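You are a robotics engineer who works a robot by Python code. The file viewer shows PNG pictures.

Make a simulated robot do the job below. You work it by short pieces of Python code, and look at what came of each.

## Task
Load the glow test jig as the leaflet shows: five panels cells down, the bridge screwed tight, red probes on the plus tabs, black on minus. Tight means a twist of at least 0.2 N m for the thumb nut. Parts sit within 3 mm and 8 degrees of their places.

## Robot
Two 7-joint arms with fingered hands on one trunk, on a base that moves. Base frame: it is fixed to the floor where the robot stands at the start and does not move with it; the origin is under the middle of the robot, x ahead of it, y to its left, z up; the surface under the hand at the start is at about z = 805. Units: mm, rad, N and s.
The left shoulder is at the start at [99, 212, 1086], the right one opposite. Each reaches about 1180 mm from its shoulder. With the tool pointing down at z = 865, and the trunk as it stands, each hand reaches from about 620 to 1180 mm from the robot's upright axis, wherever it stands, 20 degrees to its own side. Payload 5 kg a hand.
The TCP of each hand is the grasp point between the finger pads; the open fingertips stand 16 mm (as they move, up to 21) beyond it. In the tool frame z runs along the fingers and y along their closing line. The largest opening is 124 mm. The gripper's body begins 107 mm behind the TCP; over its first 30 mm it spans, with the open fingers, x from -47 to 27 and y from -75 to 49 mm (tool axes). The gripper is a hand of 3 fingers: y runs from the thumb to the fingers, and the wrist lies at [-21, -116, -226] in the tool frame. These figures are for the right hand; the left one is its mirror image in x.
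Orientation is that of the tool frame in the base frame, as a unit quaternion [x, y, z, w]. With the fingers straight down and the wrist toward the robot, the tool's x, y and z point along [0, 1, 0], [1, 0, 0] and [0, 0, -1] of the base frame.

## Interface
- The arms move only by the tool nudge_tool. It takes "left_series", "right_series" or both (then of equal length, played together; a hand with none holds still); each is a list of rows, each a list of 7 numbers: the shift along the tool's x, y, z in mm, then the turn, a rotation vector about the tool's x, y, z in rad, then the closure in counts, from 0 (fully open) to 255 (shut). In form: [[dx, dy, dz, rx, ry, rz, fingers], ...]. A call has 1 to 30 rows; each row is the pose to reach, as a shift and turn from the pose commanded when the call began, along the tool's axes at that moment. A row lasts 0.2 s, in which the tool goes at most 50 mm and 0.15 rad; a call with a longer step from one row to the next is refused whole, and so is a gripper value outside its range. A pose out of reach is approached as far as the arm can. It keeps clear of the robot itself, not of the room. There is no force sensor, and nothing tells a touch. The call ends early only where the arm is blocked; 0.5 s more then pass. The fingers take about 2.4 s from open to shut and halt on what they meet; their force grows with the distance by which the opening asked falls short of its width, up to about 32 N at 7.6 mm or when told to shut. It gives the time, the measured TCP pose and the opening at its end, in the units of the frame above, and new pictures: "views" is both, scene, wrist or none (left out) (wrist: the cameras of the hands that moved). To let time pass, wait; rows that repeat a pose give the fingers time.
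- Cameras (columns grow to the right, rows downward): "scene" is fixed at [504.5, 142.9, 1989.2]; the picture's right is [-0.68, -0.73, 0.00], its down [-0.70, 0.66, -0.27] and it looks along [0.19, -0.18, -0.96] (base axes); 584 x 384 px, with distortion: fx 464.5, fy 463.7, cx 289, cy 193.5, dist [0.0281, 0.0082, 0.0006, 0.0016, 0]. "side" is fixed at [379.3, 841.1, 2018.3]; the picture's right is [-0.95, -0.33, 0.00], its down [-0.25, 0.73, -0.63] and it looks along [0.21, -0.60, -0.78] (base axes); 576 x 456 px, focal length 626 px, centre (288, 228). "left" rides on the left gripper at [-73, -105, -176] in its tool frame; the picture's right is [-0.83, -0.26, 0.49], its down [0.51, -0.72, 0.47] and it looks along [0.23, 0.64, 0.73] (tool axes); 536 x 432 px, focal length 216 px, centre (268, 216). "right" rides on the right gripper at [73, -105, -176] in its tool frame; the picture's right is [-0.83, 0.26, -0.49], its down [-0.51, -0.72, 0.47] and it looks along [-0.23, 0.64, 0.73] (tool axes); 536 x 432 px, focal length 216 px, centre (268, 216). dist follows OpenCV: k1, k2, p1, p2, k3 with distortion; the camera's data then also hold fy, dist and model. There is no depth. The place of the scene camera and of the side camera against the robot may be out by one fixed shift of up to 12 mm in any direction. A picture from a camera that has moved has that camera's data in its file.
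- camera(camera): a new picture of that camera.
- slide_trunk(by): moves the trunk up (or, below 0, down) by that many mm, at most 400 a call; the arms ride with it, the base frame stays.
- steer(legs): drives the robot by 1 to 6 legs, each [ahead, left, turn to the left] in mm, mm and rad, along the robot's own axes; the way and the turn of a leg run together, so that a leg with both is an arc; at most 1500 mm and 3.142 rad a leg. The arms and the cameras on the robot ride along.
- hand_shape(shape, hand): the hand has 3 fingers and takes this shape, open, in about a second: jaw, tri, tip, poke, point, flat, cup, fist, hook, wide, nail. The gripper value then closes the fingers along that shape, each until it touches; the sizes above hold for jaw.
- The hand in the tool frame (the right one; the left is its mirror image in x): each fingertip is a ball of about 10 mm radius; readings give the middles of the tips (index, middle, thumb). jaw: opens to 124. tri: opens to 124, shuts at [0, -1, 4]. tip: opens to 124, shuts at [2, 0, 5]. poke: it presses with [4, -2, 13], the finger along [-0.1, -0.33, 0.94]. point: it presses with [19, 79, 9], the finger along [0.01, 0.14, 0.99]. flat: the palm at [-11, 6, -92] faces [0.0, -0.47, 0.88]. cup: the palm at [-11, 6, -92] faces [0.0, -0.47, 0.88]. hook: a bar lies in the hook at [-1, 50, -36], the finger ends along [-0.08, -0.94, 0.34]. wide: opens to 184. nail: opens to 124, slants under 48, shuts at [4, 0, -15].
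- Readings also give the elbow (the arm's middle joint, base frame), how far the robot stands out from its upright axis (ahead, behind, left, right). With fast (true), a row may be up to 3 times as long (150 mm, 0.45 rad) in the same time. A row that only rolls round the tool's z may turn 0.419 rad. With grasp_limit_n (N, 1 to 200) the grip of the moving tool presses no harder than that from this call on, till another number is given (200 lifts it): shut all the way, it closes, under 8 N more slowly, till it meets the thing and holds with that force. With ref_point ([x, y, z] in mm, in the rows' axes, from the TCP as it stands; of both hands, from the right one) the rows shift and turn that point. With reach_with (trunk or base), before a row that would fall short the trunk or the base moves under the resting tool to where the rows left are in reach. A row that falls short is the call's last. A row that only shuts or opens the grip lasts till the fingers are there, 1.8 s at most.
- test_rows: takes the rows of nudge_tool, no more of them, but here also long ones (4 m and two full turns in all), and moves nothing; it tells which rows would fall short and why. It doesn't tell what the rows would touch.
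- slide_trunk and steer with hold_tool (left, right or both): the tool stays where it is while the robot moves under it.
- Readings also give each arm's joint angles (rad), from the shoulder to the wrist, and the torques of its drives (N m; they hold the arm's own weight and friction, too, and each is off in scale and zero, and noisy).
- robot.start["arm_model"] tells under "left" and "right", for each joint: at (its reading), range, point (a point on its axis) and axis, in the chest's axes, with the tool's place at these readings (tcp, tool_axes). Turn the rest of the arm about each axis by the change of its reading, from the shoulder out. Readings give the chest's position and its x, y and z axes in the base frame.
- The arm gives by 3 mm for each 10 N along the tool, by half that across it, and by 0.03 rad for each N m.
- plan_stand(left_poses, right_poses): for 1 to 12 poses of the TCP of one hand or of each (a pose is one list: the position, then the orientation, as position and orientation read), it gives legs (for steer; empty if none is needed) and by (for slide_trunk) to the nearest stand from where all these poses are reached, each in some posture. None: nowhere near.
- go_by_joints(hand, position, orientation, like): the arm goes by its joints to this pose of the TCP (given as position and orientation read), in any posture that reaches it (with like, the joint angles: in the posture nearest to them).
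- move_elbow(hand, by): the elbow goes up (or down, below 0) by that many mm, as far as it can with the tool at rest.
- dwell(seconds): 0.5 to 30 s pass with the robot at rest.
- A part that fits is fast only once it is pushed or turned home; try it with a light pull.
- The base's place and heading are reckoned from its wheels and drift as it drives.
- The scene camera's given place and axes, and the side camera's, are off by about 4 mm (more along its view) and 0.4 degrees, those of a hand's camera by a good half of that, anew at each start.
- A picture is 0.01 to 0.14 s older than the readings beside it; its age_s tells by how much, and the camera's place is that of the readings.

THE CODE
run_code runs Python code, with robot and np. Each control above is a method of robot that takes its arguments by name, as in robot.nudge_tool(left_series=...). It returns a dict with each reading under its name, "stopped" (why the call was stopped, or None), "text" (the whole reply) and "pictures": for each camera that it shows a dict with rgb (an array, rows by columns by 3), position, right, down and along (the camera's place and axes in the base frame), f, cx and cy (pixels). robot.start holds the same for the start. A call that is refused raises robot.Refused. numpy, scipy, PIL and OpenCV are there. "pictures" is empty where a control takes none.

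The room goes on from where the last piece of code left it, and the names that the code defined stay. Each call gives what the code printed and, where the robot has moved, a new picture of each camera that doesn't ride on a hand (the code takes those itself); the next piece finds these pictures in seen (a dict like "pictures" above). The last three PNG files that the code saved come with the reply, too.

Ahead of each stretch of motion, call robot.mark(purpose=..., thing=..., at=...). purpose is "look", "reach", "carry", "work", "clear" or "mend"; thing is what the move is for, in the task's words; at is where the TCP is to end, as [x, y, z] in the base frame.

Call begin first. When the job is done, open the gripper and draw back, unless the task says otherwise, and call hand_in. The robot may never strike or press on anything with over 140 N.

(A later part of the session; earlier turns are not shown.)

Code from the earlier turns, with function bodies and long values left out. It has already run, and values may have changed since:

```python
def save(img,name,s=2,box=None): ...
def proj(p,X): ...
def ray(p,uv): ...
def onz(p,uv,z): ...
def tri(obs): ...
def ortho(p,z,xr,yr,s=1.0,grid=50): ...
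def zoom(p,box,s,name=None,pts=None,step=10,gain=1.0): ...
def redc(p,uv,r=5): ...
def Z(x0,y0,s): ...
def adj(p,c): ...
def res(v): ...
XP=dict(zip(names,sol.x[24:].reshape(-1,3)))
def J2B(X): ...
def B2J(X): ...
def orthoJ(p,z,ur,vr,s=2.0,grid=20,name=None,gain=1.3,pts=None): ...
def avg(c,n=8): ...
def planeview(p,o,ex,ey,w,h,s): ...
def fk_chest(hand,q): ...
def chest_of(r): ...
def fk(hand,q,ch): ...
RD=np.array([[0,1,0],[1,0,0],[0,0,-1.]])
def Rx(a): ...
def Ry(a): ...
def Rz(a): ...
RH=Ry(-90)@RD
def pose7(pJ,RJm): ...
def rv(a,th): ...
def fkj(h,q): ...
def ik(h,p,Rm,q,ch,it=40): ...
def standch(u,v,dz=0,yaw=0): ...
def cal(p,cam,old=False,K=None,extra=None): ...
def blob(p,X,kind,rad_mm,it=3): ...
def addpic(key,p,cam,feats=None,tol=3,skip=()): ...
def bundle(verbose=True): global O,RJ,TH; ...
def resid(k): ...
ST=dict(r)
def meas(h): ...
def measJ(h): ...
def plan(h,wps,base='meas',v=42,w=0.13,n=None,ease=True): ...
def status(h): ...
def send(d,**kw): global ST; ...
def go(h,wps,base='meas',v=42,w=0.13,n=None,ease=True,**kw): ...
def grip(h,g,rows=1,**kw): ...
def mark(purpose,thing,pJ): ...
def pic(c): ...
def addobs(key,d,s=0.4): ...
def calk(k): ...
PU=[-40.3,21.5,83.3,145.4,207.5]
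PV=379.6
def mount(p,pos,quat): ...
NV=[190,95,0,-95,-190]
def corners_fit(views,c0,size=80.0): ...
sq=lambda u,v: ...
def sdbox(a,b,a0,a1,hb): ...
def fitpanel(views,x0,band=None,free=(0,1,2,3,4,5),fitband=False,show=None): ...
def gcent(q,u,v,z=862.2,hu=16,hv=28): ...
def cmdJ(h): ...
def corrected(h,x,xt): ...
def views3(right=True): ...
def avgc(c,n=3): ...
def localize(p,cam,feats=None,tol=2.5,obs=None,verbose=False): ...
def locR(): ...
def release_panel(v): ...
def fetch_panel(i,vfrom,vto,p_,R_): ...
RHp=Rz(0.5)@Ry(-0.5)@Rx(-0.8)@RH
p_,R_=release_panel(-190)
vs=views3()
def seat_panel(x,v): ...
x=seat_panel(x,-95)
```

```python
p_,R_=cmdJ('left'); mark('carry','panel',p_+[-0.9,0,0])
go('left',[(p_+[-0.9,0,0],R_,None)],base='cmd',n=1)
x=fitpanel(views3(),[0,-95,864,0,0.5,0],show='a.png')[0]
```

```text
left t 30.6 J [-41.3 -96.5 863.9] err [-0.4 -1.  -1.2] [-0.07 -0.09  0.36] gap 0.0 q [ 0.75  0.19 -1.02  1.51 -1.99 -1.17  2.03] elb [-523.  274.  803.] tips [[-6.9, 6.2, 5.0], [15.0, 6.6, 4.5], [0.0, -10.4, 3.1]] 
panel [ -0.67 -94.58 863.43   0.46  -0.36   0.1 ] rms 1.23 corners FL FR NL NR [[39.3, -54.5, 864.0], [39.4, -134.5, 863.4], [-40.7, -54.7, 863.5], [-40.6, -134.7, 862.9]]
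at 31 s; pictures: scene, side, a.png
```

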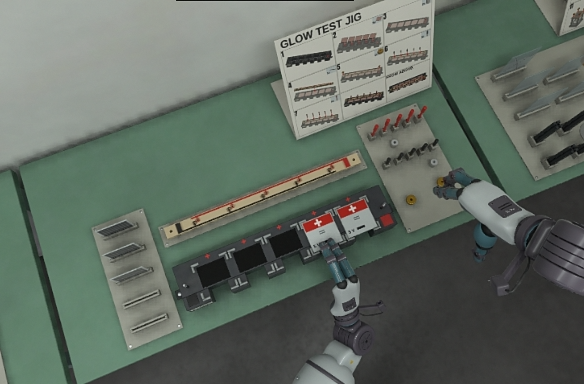

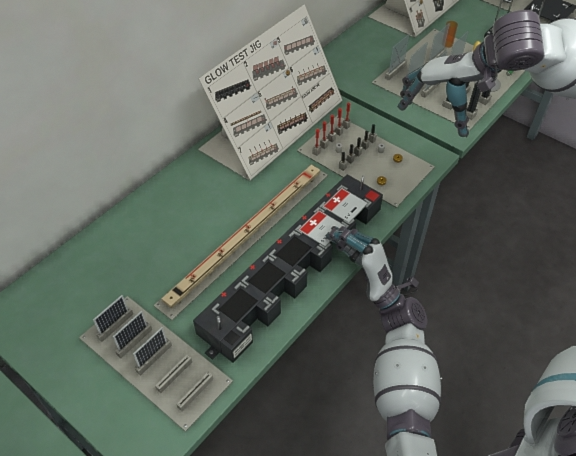

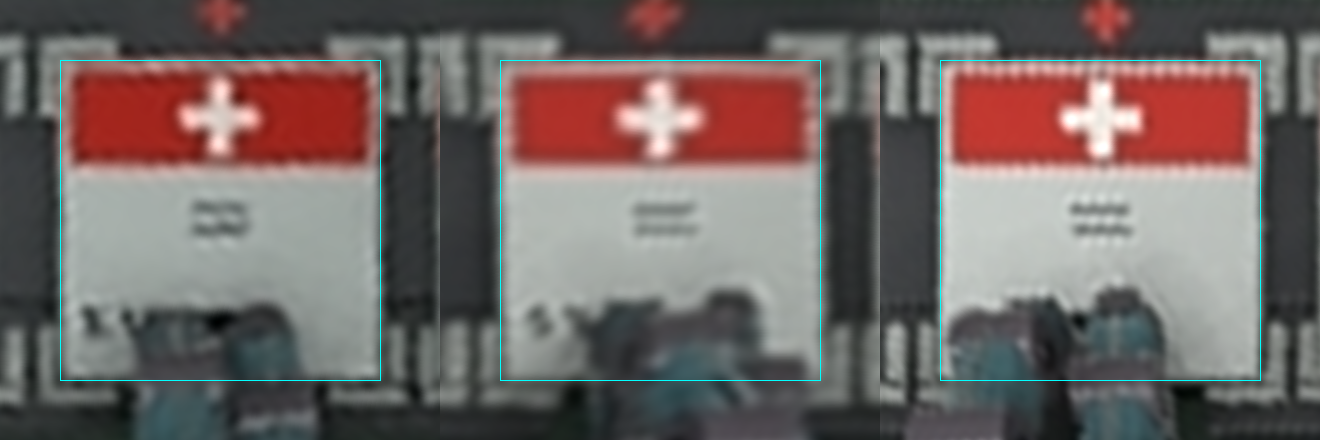

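```python
def seat_panel(x,v):
    xt=[-0.75,v+0.15,x[2]-1.5,x[3]*0.5,x[4]*0.8,0]
    p_,R_=corrected('left',x,xt); p2=p_.copy(); p2[2]=865.1
    mark('carry','panel',p2)
    go('left',[(p_,R_,None),(p2,R_,None)],base='cmd',n=4)
    return fitpanel(views3(),[0,v,864,0,0.5,0],show='a.png')[0]
RHp=Rz(0.2)@Ry(-0.5)@Rx(-0.8)@RH
p_,R_=release_panel(-95)
fetch_panel(2,-95,0,p_,R_)
RF=['plus2','plus4','plus5','redsq','bholeL','bholeR','nut1','nut2','sp2']
vs=views3()
x4,_=fitpanel(vs,[0,-95,864,0,0,0])
x,_=fitpanel(vs,[0,0,872,0,1.5,0],show='a.png')
```

```text
left t 32.1 J [-41.3 -96.5 864.1] err [-0.4 -1.  -1. ] [0.03 0.04 0.36] gap 20.9 q [ 0.75  0.19 -1.02  1.51 -1.99 -1.17  2.03] elb [-523.  274.  803.] tips [[-8.0, 18.2, 5.0], [14.4, 19.4, 4.2], [-0.4, -19.9, 3.4]] 
left t 36.1 J [ 80.9 379.3 882.7] err [-3.4 -0.8  0.1] [ 0.09 -0.07  0.24] gap 26.4 q [ 1.14  0.8  -0.54  1.62  0.73 -1.27  0.42] elb [-439.  543. 1002.] tips [[-8.1, 22.0, 5.1], [15.2, 22.1, 4.7], [-0.5, -23.6, 3.2]] 
left t 37.8 J [ 80.9 379.3 882.3] err [-3.4 -0.8 -0.3] [ 0.09 -0.07  0.24] gap 1.3 q [ 1.14  0.8  -0.54  1.62  0.73 -1.27  0.42] elb [-439.  543. 1002.] tips [[-8.8, 5.8, 4.2], [16.3, 6.4, 4.7], [-0.1, -12.0, 3.3]] 
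left t 41.5 J [-41.2  -2.5 874.9] err [-1.7 -1.5 -0.1] [ 0.02 -0.04  0.25] gap 0.5 q [ 0.59  0.26 -0.77  1.66 -2.12 -0.97  2.14] elb [-593.  314.  792.] tips [[-7.5, 5.5, 4.3], [14.5, 4.8, 3.9], [-0.1, -11.4, 2.9]] 
panel [ -0.92 -94.81 862.43   0.06  -1.45   0.19] rms 1.16 corners FL FR NL NR [[38.9, -54.7, 863.5], [39.2, -134.7, 863.4], [-41.0, -54.9, 861.5], [-40.8, -134.9, 861.4]]
panel [ -1.35  -0.72 871.86  -4.39   2.08  -0.33] rms 1.31 corners FL FR NL NR [[38.7, 38.9, 867.3], [38.5, -40.8, 873.5], [-41.2, 39.4, 870.2], [-41.4, -40.4, 876.4]]
at 42 s; pictures: scene, side, a.png
```

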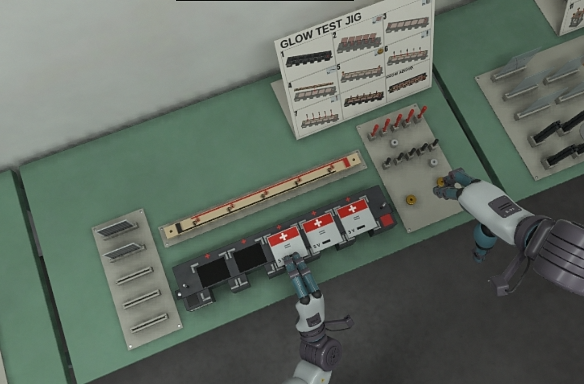

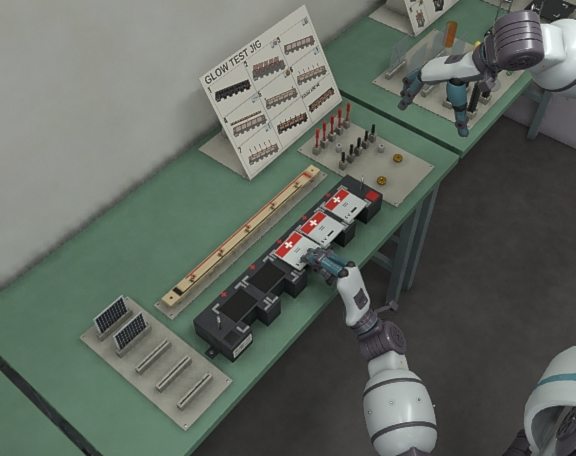

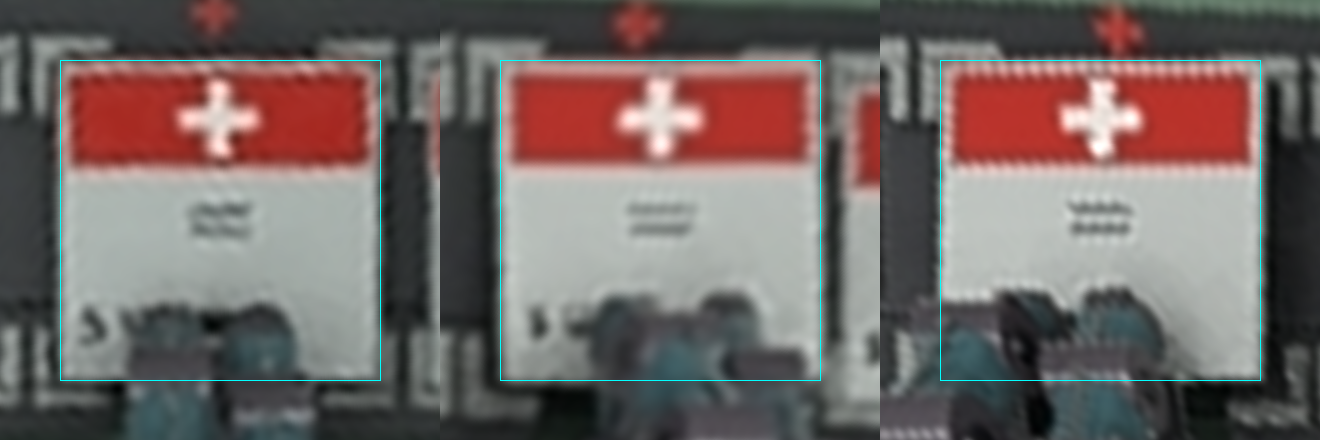

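```python
def seat_panel(x,v):
    xt=[-0.7,v+0.15,x[2]-1.5,x[3]*0.1,x[4]*0.8,0]
    p_,R_=corrected('left',x,xt); p2=p_.copy(); p2[2]=865.2
    mark('carry','panel',p2)
    a=plan('left',[(p_,R_,None),(p2,R_,None)],base='cmd',n=1)
    r1=plan('left',[(p_,R_,None)],base='cmd',n=1)[0][0]; r2=a[0][0]
    f=lambda t:[float(u+(w-u)*t) for u,w in zip(r1[:6],r2[:6])]+[255]
    send({'left':([r1,f(0.3),f(0.7),f(1)],a[1],255)})
    return fitpanel(views3(),[0,v,864,0,0.5,0],show='a.png')[0]
x=seat_panel(x,0)
```

```text
left t 42.5 J [-38.6  -0.3 866.6] err [0.3 0.2 1.4] [0.27 0.03 0.24] gap 0.0 q [ 0.6   0.28 -0.78  1.64 -2.14 -0.96  2.12] elb [-590.  324.  793.] tips [[-7.5, 5.5, 4.3], [14.2, 4.7, 6.4], [-0.1, -11.4, 2.9]] 
panel [  0.31   0.64 865.01  -0.18  -1.7   -0.06] rms 1.22 corners FL FR NL NR [[40.3, 40.6, 866.1], [40.2, -39.4, 866.3], [-39.6, 40.7, 863.7], [-39.7, -39.3, 864.0]]
at 43 s; pictures: scene, side, a.png
```

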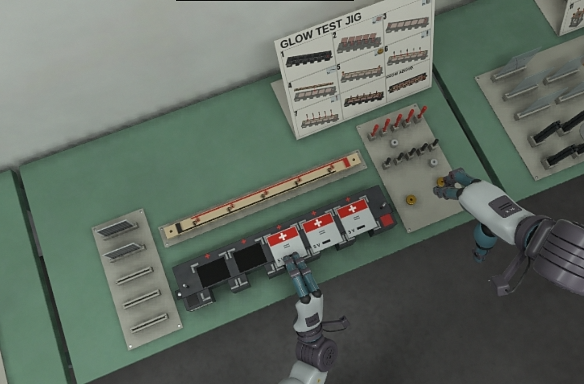

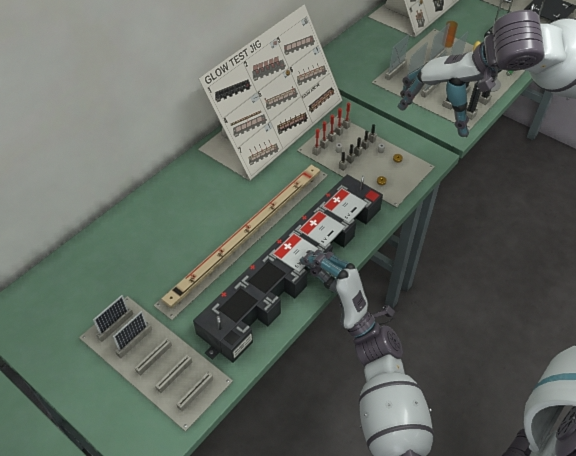

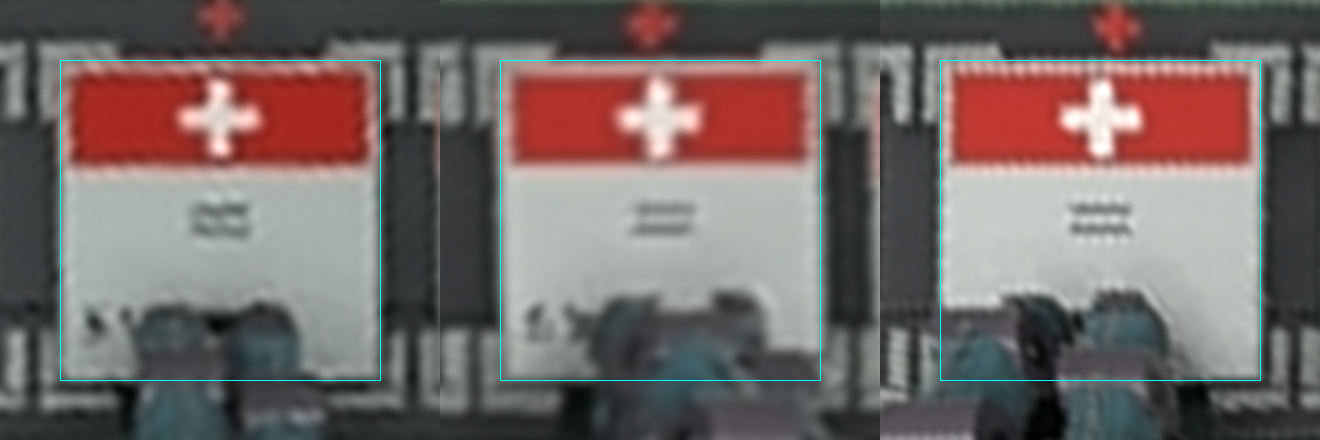

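```python
p_,R_=cmdJ('left'); mark('carry','panel',p_+[-1.0,-0.4,0])
go('left',[(p_+[-1.0,-0.4,0],R_,None)],base='cmd',n=1)
x=fitpanel(views3(),[0,0,864,0,0.5,0],show='a.png')[0]
```

```text
left t 43.0 J [-40.   -0.6 865.2] err [-0.1  0.3  0. ] [0.2  0.08 0.08] gap 0.0 q [ 0.6   0.28 -0.79  1.64 -2.14 -0.96  2.12] elb [-588.  323.  792.] tips [[-7.5, 5.5, 4.3], [14.2, 4.7, 6.4], [-0.1, -11.4, 2.9]] 
panel [ -0.08   0.05 862.67  -0.12  -0.46   0.36] rms 1.22 corners FL FR NL NR [[39.7, 40.3, 862.9], [40.2, -39.7, 863.1], [-40.3, 39.8, 862.3], [-39.8, -40.2, 862.4]]
at 43 s; pictures: scene, side, a.png
```

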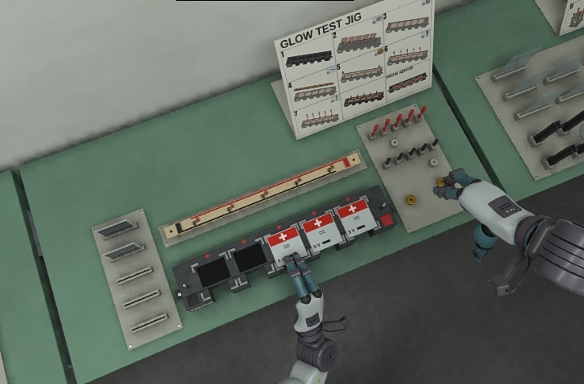

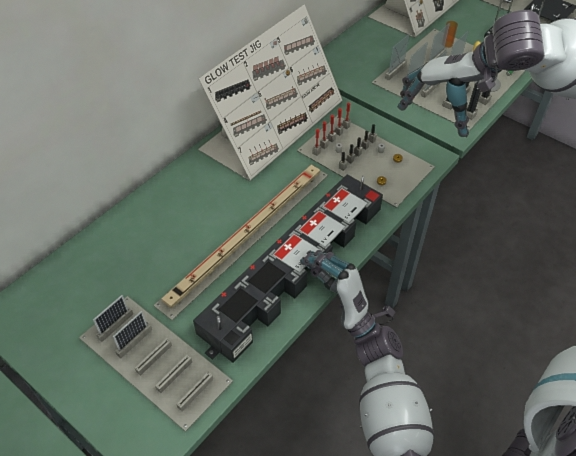

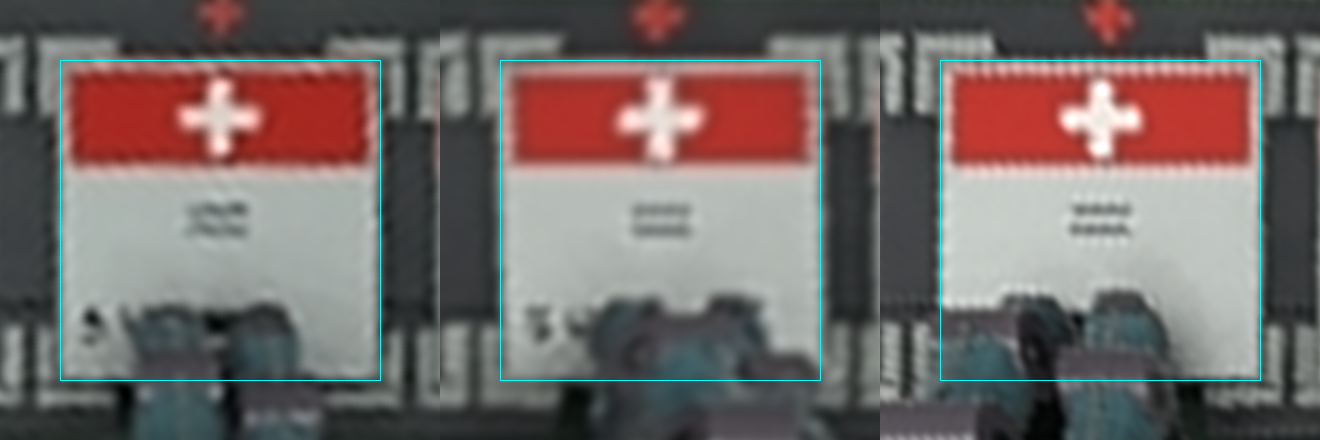

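```python
def fetch_panel(i,vfrom,vto,p_,R_):
    tgt=np.array([PU[i]+2.5,PV+0.7,882.6]); mark('reach','panel',tgt)
    go('left',[(p_+[-14,0,1],R_,217),(p_+[-32,2,4],R_,215),([-72,vfrom+0.18*(PV-vfrom),935],Ry(-70)@RD,205),([-30+0.55*PU[i],vfrom+0.75*(PV-vfrom),975],Ry(-22)@RD,205),([tgt[0]-2,tgt[1]-2,930],RD,205),(tgt,RD,205)],base='cmd')
    grip('left',255,grasp_limit_n=20)
    hov=np.array([-39.5,vto-0.5,875.5]); mark('carry','panel',hov-[0,0,10])
    go('left',[(tgt+[0,0,36],RD,255),([-45+0.5*PU[i],PV+0.25*(vto-PV),995],Ry(-28)@RD,None),([-48,vto+18,950],Ry(-74)@RD,None),([-40.5,vto+1,897],RHp,None),(hov,RHp,None)],base='cmd')
RHp=Rz(0.2)@Ry(-0.5)@RH
p_,R_=release_panel(0)
fetch_panel(3,0,95,p_,R_)
RF=['plus3','plus4','plus5','redsq','bholeL','bholeR','nut1','nut2','sp2']
vs=views3()
x3,_=fitpanel(vs,[0,0,864,0,0,0])
x,_=fitpanel(vs,[0,95,872,0,1.5,0],show='a.png')
```

```text
left t 44.7 J [-40.3  -0.6 865.5] err [-0.4  0.3  0.3] [0.25 0.14 0.13] gap 18.9 q [ 0.6   0.28 -0.79  1.64 -2.14 -0.96  2.12] elb [-588.  323.  792.] tips [[-8.5, 19.5, 4.1], [15.1, 19.8, 5.2], [0.3, -20.8, 4.4]] 
left t 48.6 J [146.9 381.  884.2] err [-1.   0.7  1.6] [0.32 0.06 0.15] gap 23.0 q [ 1.24  0.66 -0.51  1.41  0.68 -1.26  0.29] elb [-384.  497.  996.] tips [[-8.5, 21.2, 4.3], [15.0, 20.4, 5.1], [0.3, -22.8, 4.3]] 
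left t 50.1 J [146.3 378.6 883.9] err [-1.6 -1.7  1.3] [ 0.19 -0.13  0.24] gap 0.1 q [ 1.23  0.66 -0.51  1.41  0.68 -1.26  0.29] elb [-389.  497.  993.] tips [[-7.8, 6.4, 4.5], [16.7, 7.6, 3.6], [-0.6, -9.6, 3.3]] 
left t 54.1 J [-40.3  93.6 874.7] err [-0.8 -0.9 -0.8] [ 0.18 -0.52  0.18] gap 0.1 q [ 0.48  0.32 -0.57  1.72 -2.24 -0.86  2.32] elb [-637.  346.  792.] tips [[-9.3, 5.8, 4.9], [16.7, 7.6, 3.6], [-0.6, -9.6, 3.3]] 
panel [ -0.93  -0.12 862.41   0.06  -1.79  -0.16] rms 1.12 corners FL FR NL NR [[39.2, 39.8, 863.7], [38.9, -40.2, 863.6], [-40.8, 40.0, 861.2], [-41.0, -40.0, 861.1]]
panel [  1.36  94.52 872.95   3.6    2.38   0.18] rms 1.25 corners FL FR NL NR [[41.3, 134.6, 873.8], [41.3, 54.7, 868.8], [-38.6, 134.3, 877.1], [-38.6, 54.5, 872.1]]
at 54 s; pictures: scene, side, a.png
```

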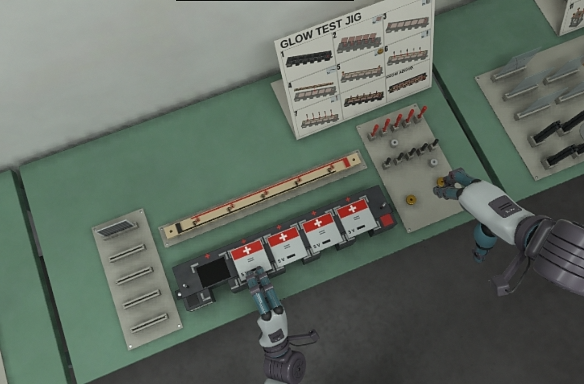

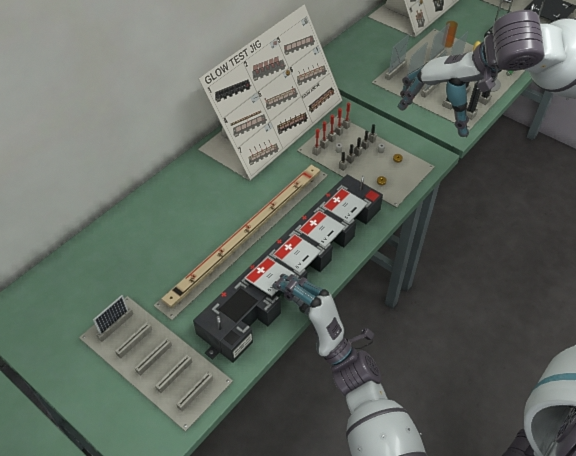

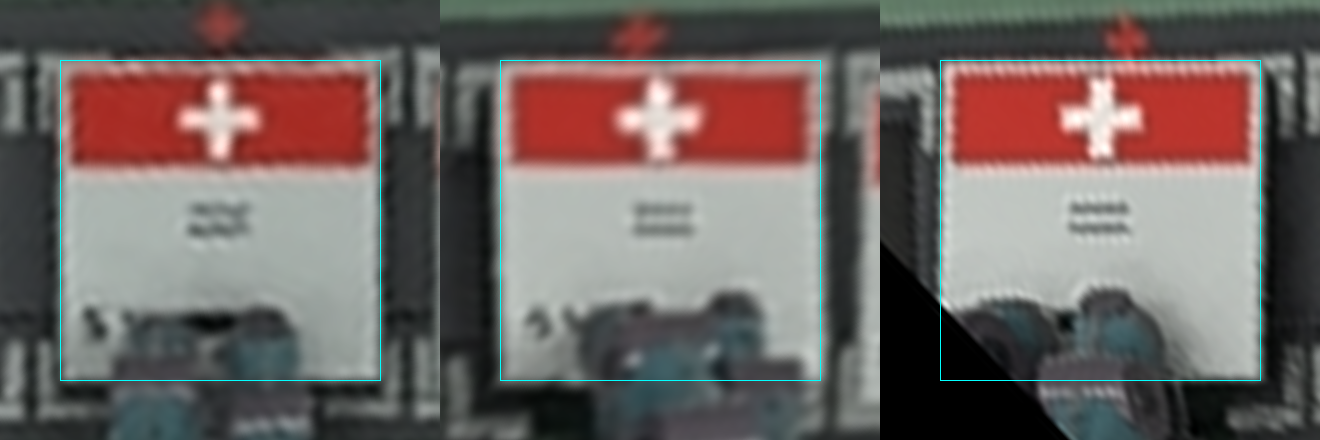

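```python
def seat_panel(x,v):
    xt=[-0.95,v+0.0,x[2]-1.5,x[3]*0.1,x[4]*0.8,0]
    p_,R_=corrected('left',x,xt); p2=p_.copy(); p2[2]=865.2
    mark('carry','panel',p2)
    a=plan('left',[(p_,R_,None),(p2,R_,None)],base='cmd',n=1)
    r1=plan('left',[(p_,R_,None)],base='cmd',n=1)[0][0]; r2=a[0][0]
    f=lambda t:[float(u+(w-u)*t) for u,w in zip(r1[:6],r2[:6])]+[255]
    send({'left':([r1,f(0.3),f(0.7),f(1)],a[1],255)})
    return fitpanel(views3(),[0,v,864,0,0.5,0],show='a.png')[0]
x=seat_panel(x,95)
```

```text
left t 55.3 J [-42.6  94.3 865.2] err [-0.8 -0.8  0. ] [ 0.07 -0.16  0.35] gap 0.1 q [ 0.48  0.31 -0.58  1.7  -2.23 -0.91  2.36] elb [-643.  343.  790.] tips [[-7.8, 5.5, 4.9], [16.7, 7.6, 3.6], [-0.6, -9.6, 3.3]] 
panel [ -1.09  95.43 864.08  -0.05   1.01  -0.14] rms 1.12 corners FL FR NL NR [[39.0, 135.3, 863.3], [38.8, 55.3, 863.4], [-41.0, 135.5, 864.7], [-41.2, 55.5, 864.8]]
at 55 s; pictures: scene, side, a.png
```

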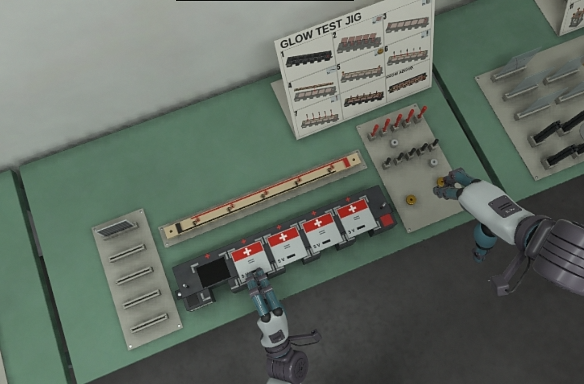

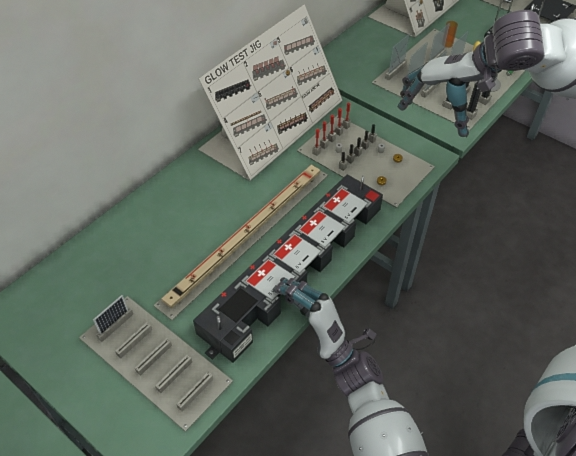

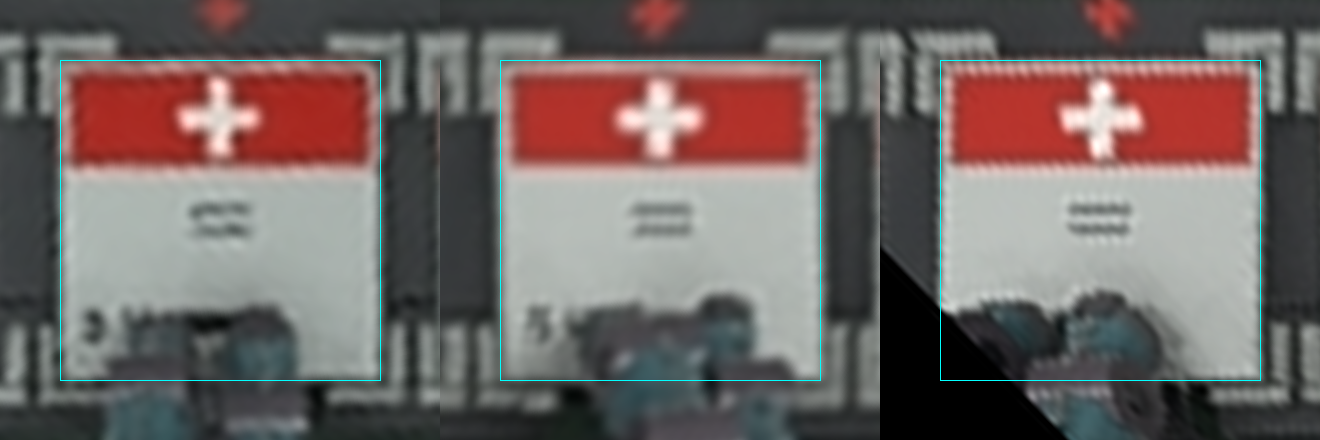

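```python
p_,R_=cmdJ('left'); mark('carry','panel',p_+[0.7,-0.2,-0.5])
go('left',[(p_+[0.7,-0.2,-0.5],R_,None)],base='cmd',n=1)
x=fitpanel(views3(),[0,95,864,0,0.5,0],show='a.png')[0]
```

```text
left t 55.9 J [-42.1  95.8 865.7] err [-1.   0.9  1. ] [ 0.23 -0.08  0.28] gap 0.1 q [ 0.48  0.31 -0.58  1.69 -2.23 -0.91  2.36] elb [-638.  344.  793.] tips [[-6.2, 6.1, 4.8], [16.7, 7.6, 3.6], [1.0, -9.9, 2.5]] 
panel [ -0.47  95.59 863.98   0.68  -0.02  -0.46] rms 1.14 corners FL FR NL NR [[39.8, 135.3, 864.5], [39.2, 55.3, 863.5], [-40.1, 135.9, 864.4], [-40.8, 55.9, 863.5]]
at 56 s; pictures: scene, side, a.png
```

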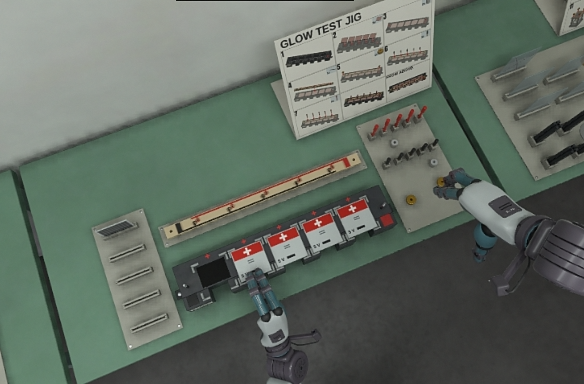

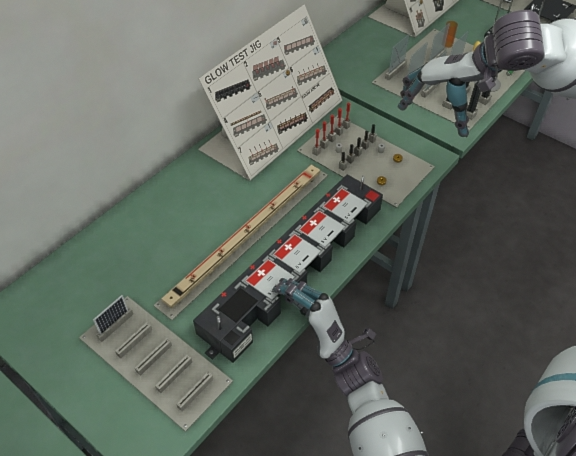

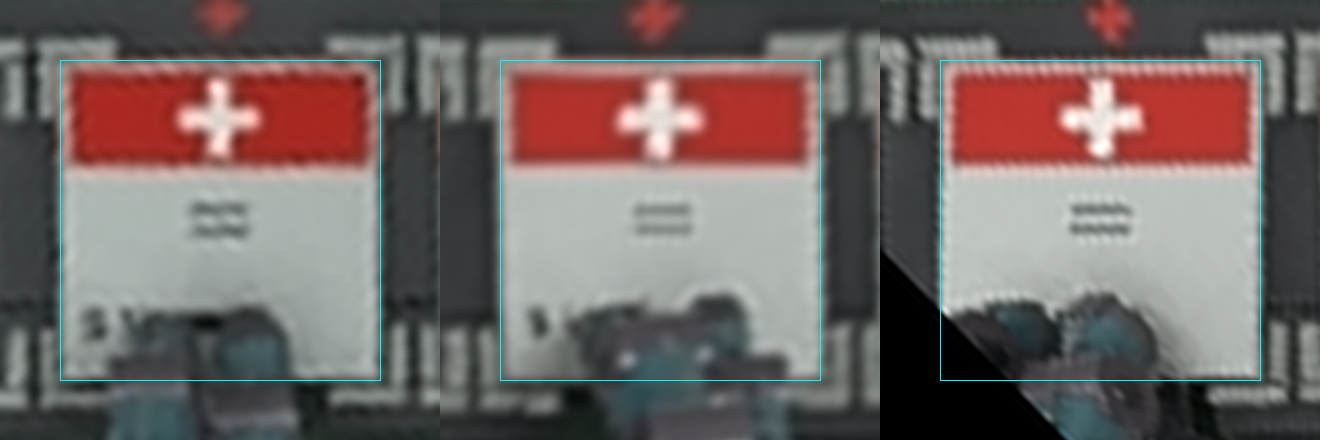

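```python
p_,R_=cmdJ('left'); mark('clear','panel',p_+[0,-0.6,0])
a=plan('left',[(p_+[0,-0.6,0],Rz(0.25)@R_,None)],base='cmd',n=1); r1=a[0][0]
send({'left':([r1,r1[:6]+[217]],a[1],217)})
x=fitpanel(views3(),[0,95,864,0,0.5,0],show='a.png')[0]
```

```text
left t 57.5 J [-42.   95.8 865.7] err [-0.9  1.5  1. ] [ 0.16 -0.03  0.1 ] gap 20.3 q [ 0.48  0.31 -0.58  1.69 -2.23 -0.91  2.36] elb [-638.  344.  793.] tips [[-7.1, 18.3, 4.7], [15.4, 18.8, 3.8], [-0.1, -20.9, 3.0]] 
panel [ -0.23  95.28 862.39  -0.06  -1.53  -0.33] rms 1.14 corners FL FR NL NR [[40.0, 135.1, 863.4], [39.5, 55.1, 863.5], [-40.0, 135.5, 861.3], [-40.4, 55.5, 861.4]]
at 58 s; pictures: scene, side, a.png
```

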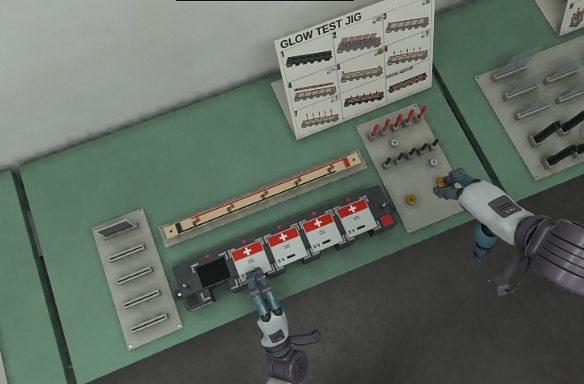

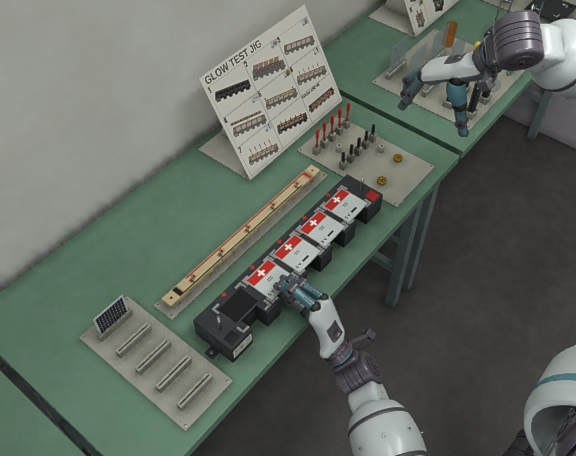

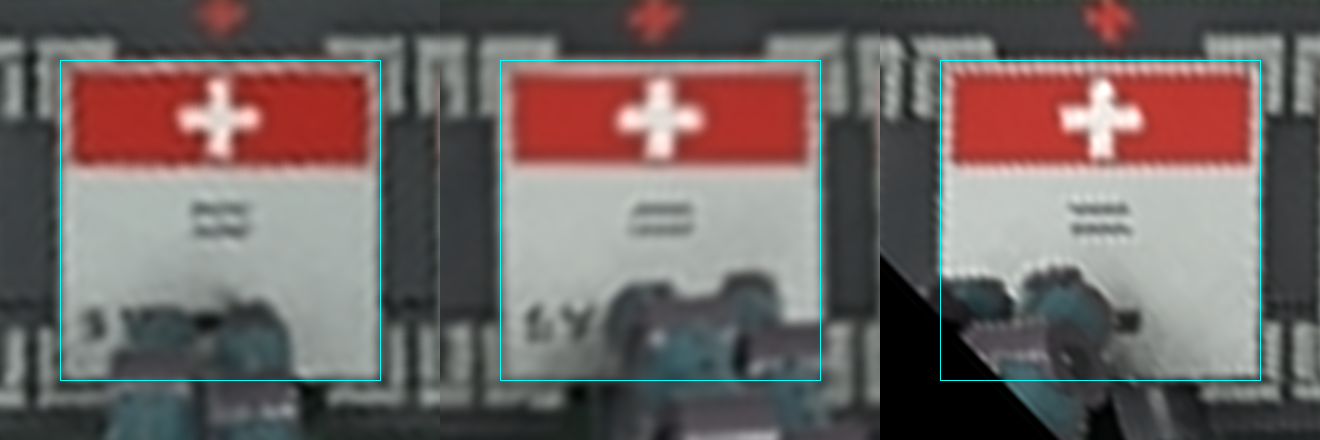

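```python
p_,R_=cmdJ('left')
fetch_panel(4,95,190,p_,R_)
RF=['plus3','plus4','plus5','redsq','bholeL','bholeR','nut1','nut2','sp2']
vs=views3(False)
x2,_=fitpanel(vs,[0,95,864,0,0,0])
x,_=fitpanel(vs,[0,190,872,0,1.5,0],show='a.png')
```

```text
left t 61.8 J [207.  381.3 881.7] err [-3.   1.  -0.9] [0.13 0.19 0.5 ] gap 25.5 q [ 1.36  0.57 -0.54  1.17  0.67 -1.2   0.21] elb [-337.  457. 1019.] tips [[-8.4, 21.8, 5.0], [14.7, 22.1, 4.3], [-0.3, -22.7, 3.5]] 
left t 63.5 J [206.8 381.1 881.5] err [-3.2  0.8 -1.1] [0.23 0.12 0.5 ] gap 0.2 q [ 1.36  0.57 -0.54  1.17  0.66 -1.2   0.21] elb [-337.  460. 1019.] tips [[-9.1, 8.5, 5.0], [15.4, 8.8, 5.3], [0.3, -10.5, 2.1]] 
left t 67.5 J [-41.2 189.2 876. ] err [-1.7 -0.3  0.5] [ 0.1  -0.06  0.41] gap 0.0 q [ 0.35 -0.27  0.24  1.75 -0.57  0.69  0.43] elb [-695.   93.  785.] tips [[-8.3, 7.8, 4.0], [14.9, 9.0, 4.2], [0.4, -7.9, 2.5]] 
panel [ -0.35  95.26 863.16  -0.14  -0.78  -0.16] rms 1.25 corners FL FR NL NR [[39.8, 135.1, 863.6], [39.5, 55.1, 863.8], [-40.2, 135.4, 862.5], [-40.5, 55.4, 862.7]]
panel [ -1.07 189.87 875.97  -1.63   2.64   0.29] rms 1.25 corners FL FR NL NR [[38.6, 230.1, 873.0], [39.1, 150.1, 875.3], [-41.3, 229.6, 876.7], [-40.8, 149.7, 878.9]]
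at 67 s; pictures: scene, side, a.png
```

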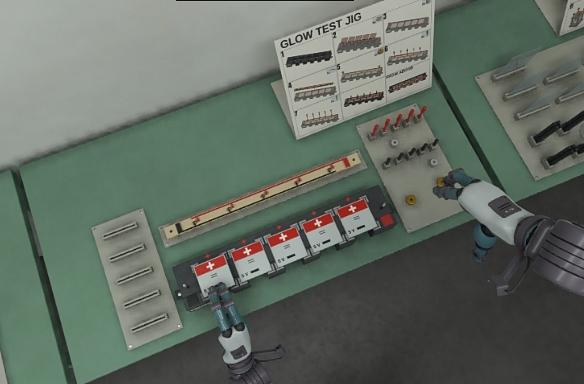

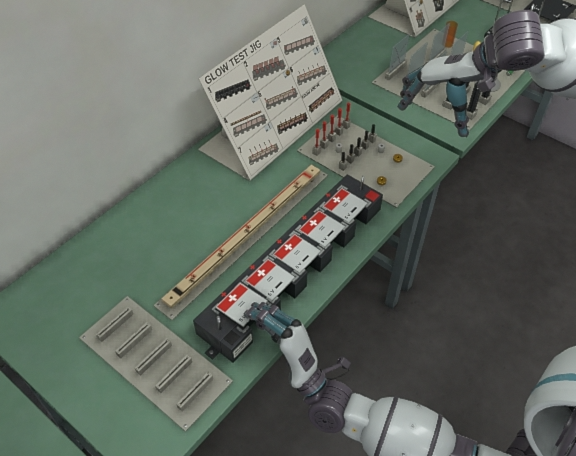

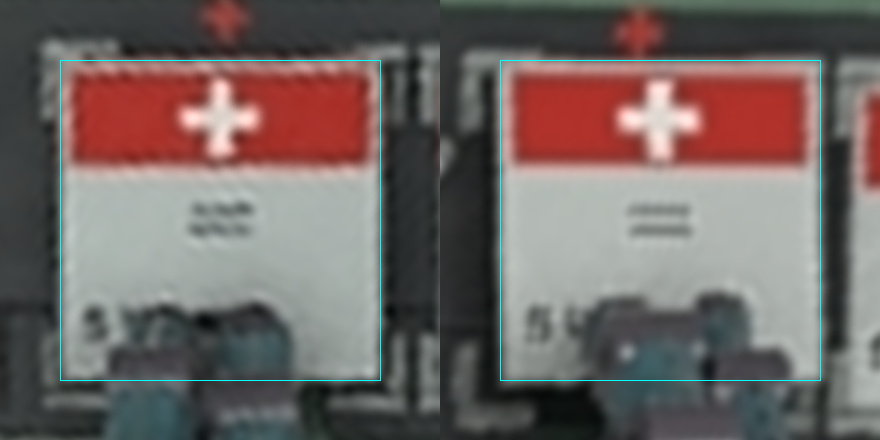

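```python
xt=[-0.9,190.0,x[2]-3,x[3]*0.1,1.6,0]
p_,R_=corrected('left',x,xt); p2=p_.copy(); p2[2]=p_[2]-(xt[2]+40*np.sin(np.radians(1.6))-863.2); print(p_,p2)
mark('carry','panel',p2)
a=plan('left',[(p_,R_,None),(p2,R_,None)],base='cmd',n=1)
r1=plan('left',[(p_,R_,None)],base='cmd',n=1)[0][0]; r2=a[0][0]
f=lambda t:[float(u+(w-u)*t) for u,w in zip(r1[:6],r2[:6])]+[255]
send({'left':([r1,f(0.3),f(0.7),f(1)],a[1],255)})
x=fitpanel(views3(False),[0,190,864,0,0.5,0],show='a.png')[0]
```

```text
[-39.31 189.88 871.8 ] [-39.31 189.88 860.91]
left t 68.8 J [-40.7 189.9 860.2] err [-1.4  0.  -0.7] [ 0.16 -0.09  0.25] gap 0.0 q [ 0.35 -0.19  0.18  1.7  -0.43  0.72  0.31] elb [-693.  128.  780.] tips [[-8.2, 9.2, 3.4], [14.9, 9.0, 4.2], [0.4, -7.9, 2.5]] 
panel [ -0.56 190.42 863.41  -0.36  -1.04   0.02] rms 1.2 corners FL FR NL NR [[39.4, 230.4, 863.9], [39.4, 150.4, 864.4], [-40.6, 230.4, 862.4], [-40.5, 150.4, 862.9]]
at 69 s; pictures: scene, side, a.png
```

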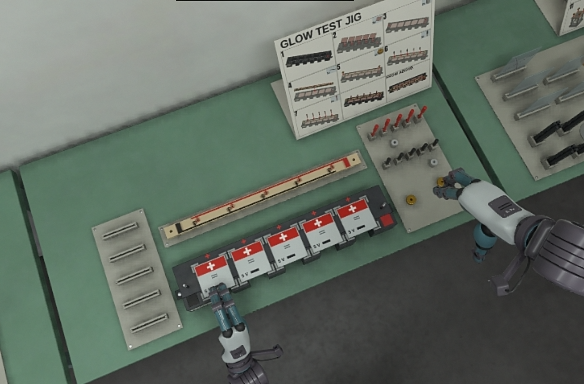

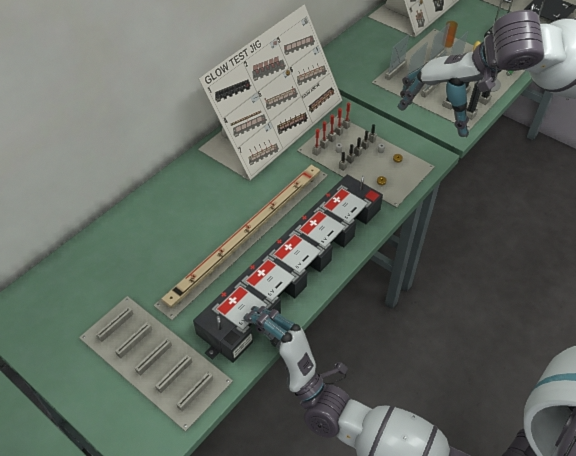

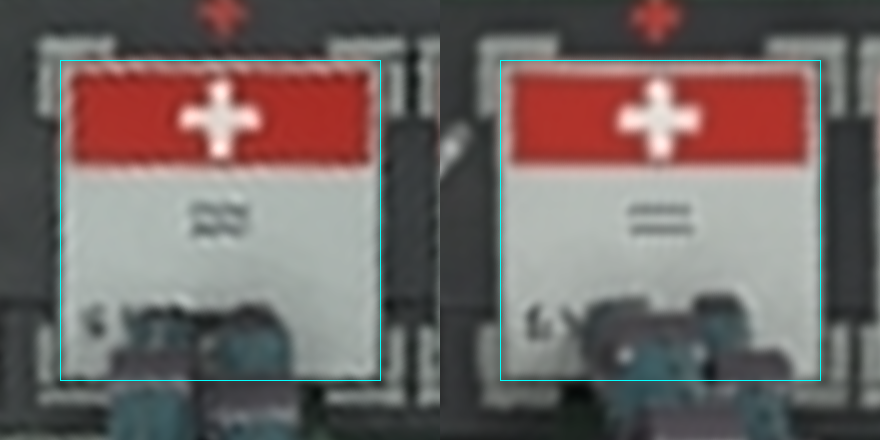

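```python
p_,R_=release_panel(190)
vs=views3(True)
for v in NV: fitpanel(vs[:2],[0,v,864,0,0,0])
zoom(vs[0],(355,100,455,190),11,'a.png',None,5,1.2); zoom(vs[1],(305,95,405,190),11,'b.png',None,5,1.2)
for n in ['sp1','sp2','nut1','nut2','bholeL','bholeR','studLt','studRt','studLb','studRb']: print(n,B2J(XP[n]))
```

```text
left t 70.1 J [-40.7 189.9 860.3] err [-1.4  0.  -0.6] [ 0.18 -0.21  0.36] gap 19.3 q [ 0.35 -0.19  0.18  1.7  -0.43  0.72  0.31] elb [-693.  128.  780.] tips [[-9.2, 18.7, 4.9], [16.0, 19.2, 4.8], [0.2, -19.8, 2.6]] 
panel [ -0.76 190.59 863.17  -0.59  -1.17   0.05] rms 1.19 corners FL FR NL NR [[39.2, 230.6, 863.6], [39.3, 150.6, 864.4], [-40.8, 230.6, 861.9], [-40.7, 150.6, 862.8]]
panel [ -0.4   95.47 863.25  -0.28  -0.94  -0.29] rms 1.23 corners FL FR NL NR [[39.8, 135.3, 863.7], [39.4, 55.3, 864.1], [-40.2, 135.7, 862.4], [-40.6, 55.7, 862.8]]
panel [ -1.08   0.28 863.2   -0.05  -1.41  -0.16] rms 1.24 corners FL FR NL NR [[39.0, 40.2, 864.2], [38.8, -39.8, 864.2], [-41.0, 40.4, 862.2], [-41.2, -39.6, 862.3]]
panel [ -1.15 -94.18 863.3   -0.36  -1.26   0.07] rms 1.24 corners FL FR NL NR [[38.8, -54.1, 863.9], [38.9, -134.1, 864.4], [-41.2, -54.2, 862.2], [-41.1, -134.2, 862.7]]
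panel [  -0.48 -189.26  863.16   -0.34   -1.32   -0.  ] rms 1.21 corners FL FR NL NR [[39.5, -149.3, 863.8], [39.5, -229.3, 864.3], [-40.5, -149.3, 862.0], [-40.5, -229.3, 862.5]]
sp1 [ 157.7  -381.93  826.05]
sp2 [  66.33 -454.76  826.21]
nut1 [  -3.57 -353.56  819.98]
nut2 [   9.94 -451.29  819.86]
bholeL [154.28 258.2  827.56]
bholeR [ 154.06 -257.59  828.02]
studLt [ -0.45 257.49 909.26]
studRt [  -0.25 -257.78  907.29]
studLb [ -0.42 257.86 860.54]
studRb [  -0.49 -257.76  861.23]
at 70 s; pictures: scene, side, a.png, b.png
```

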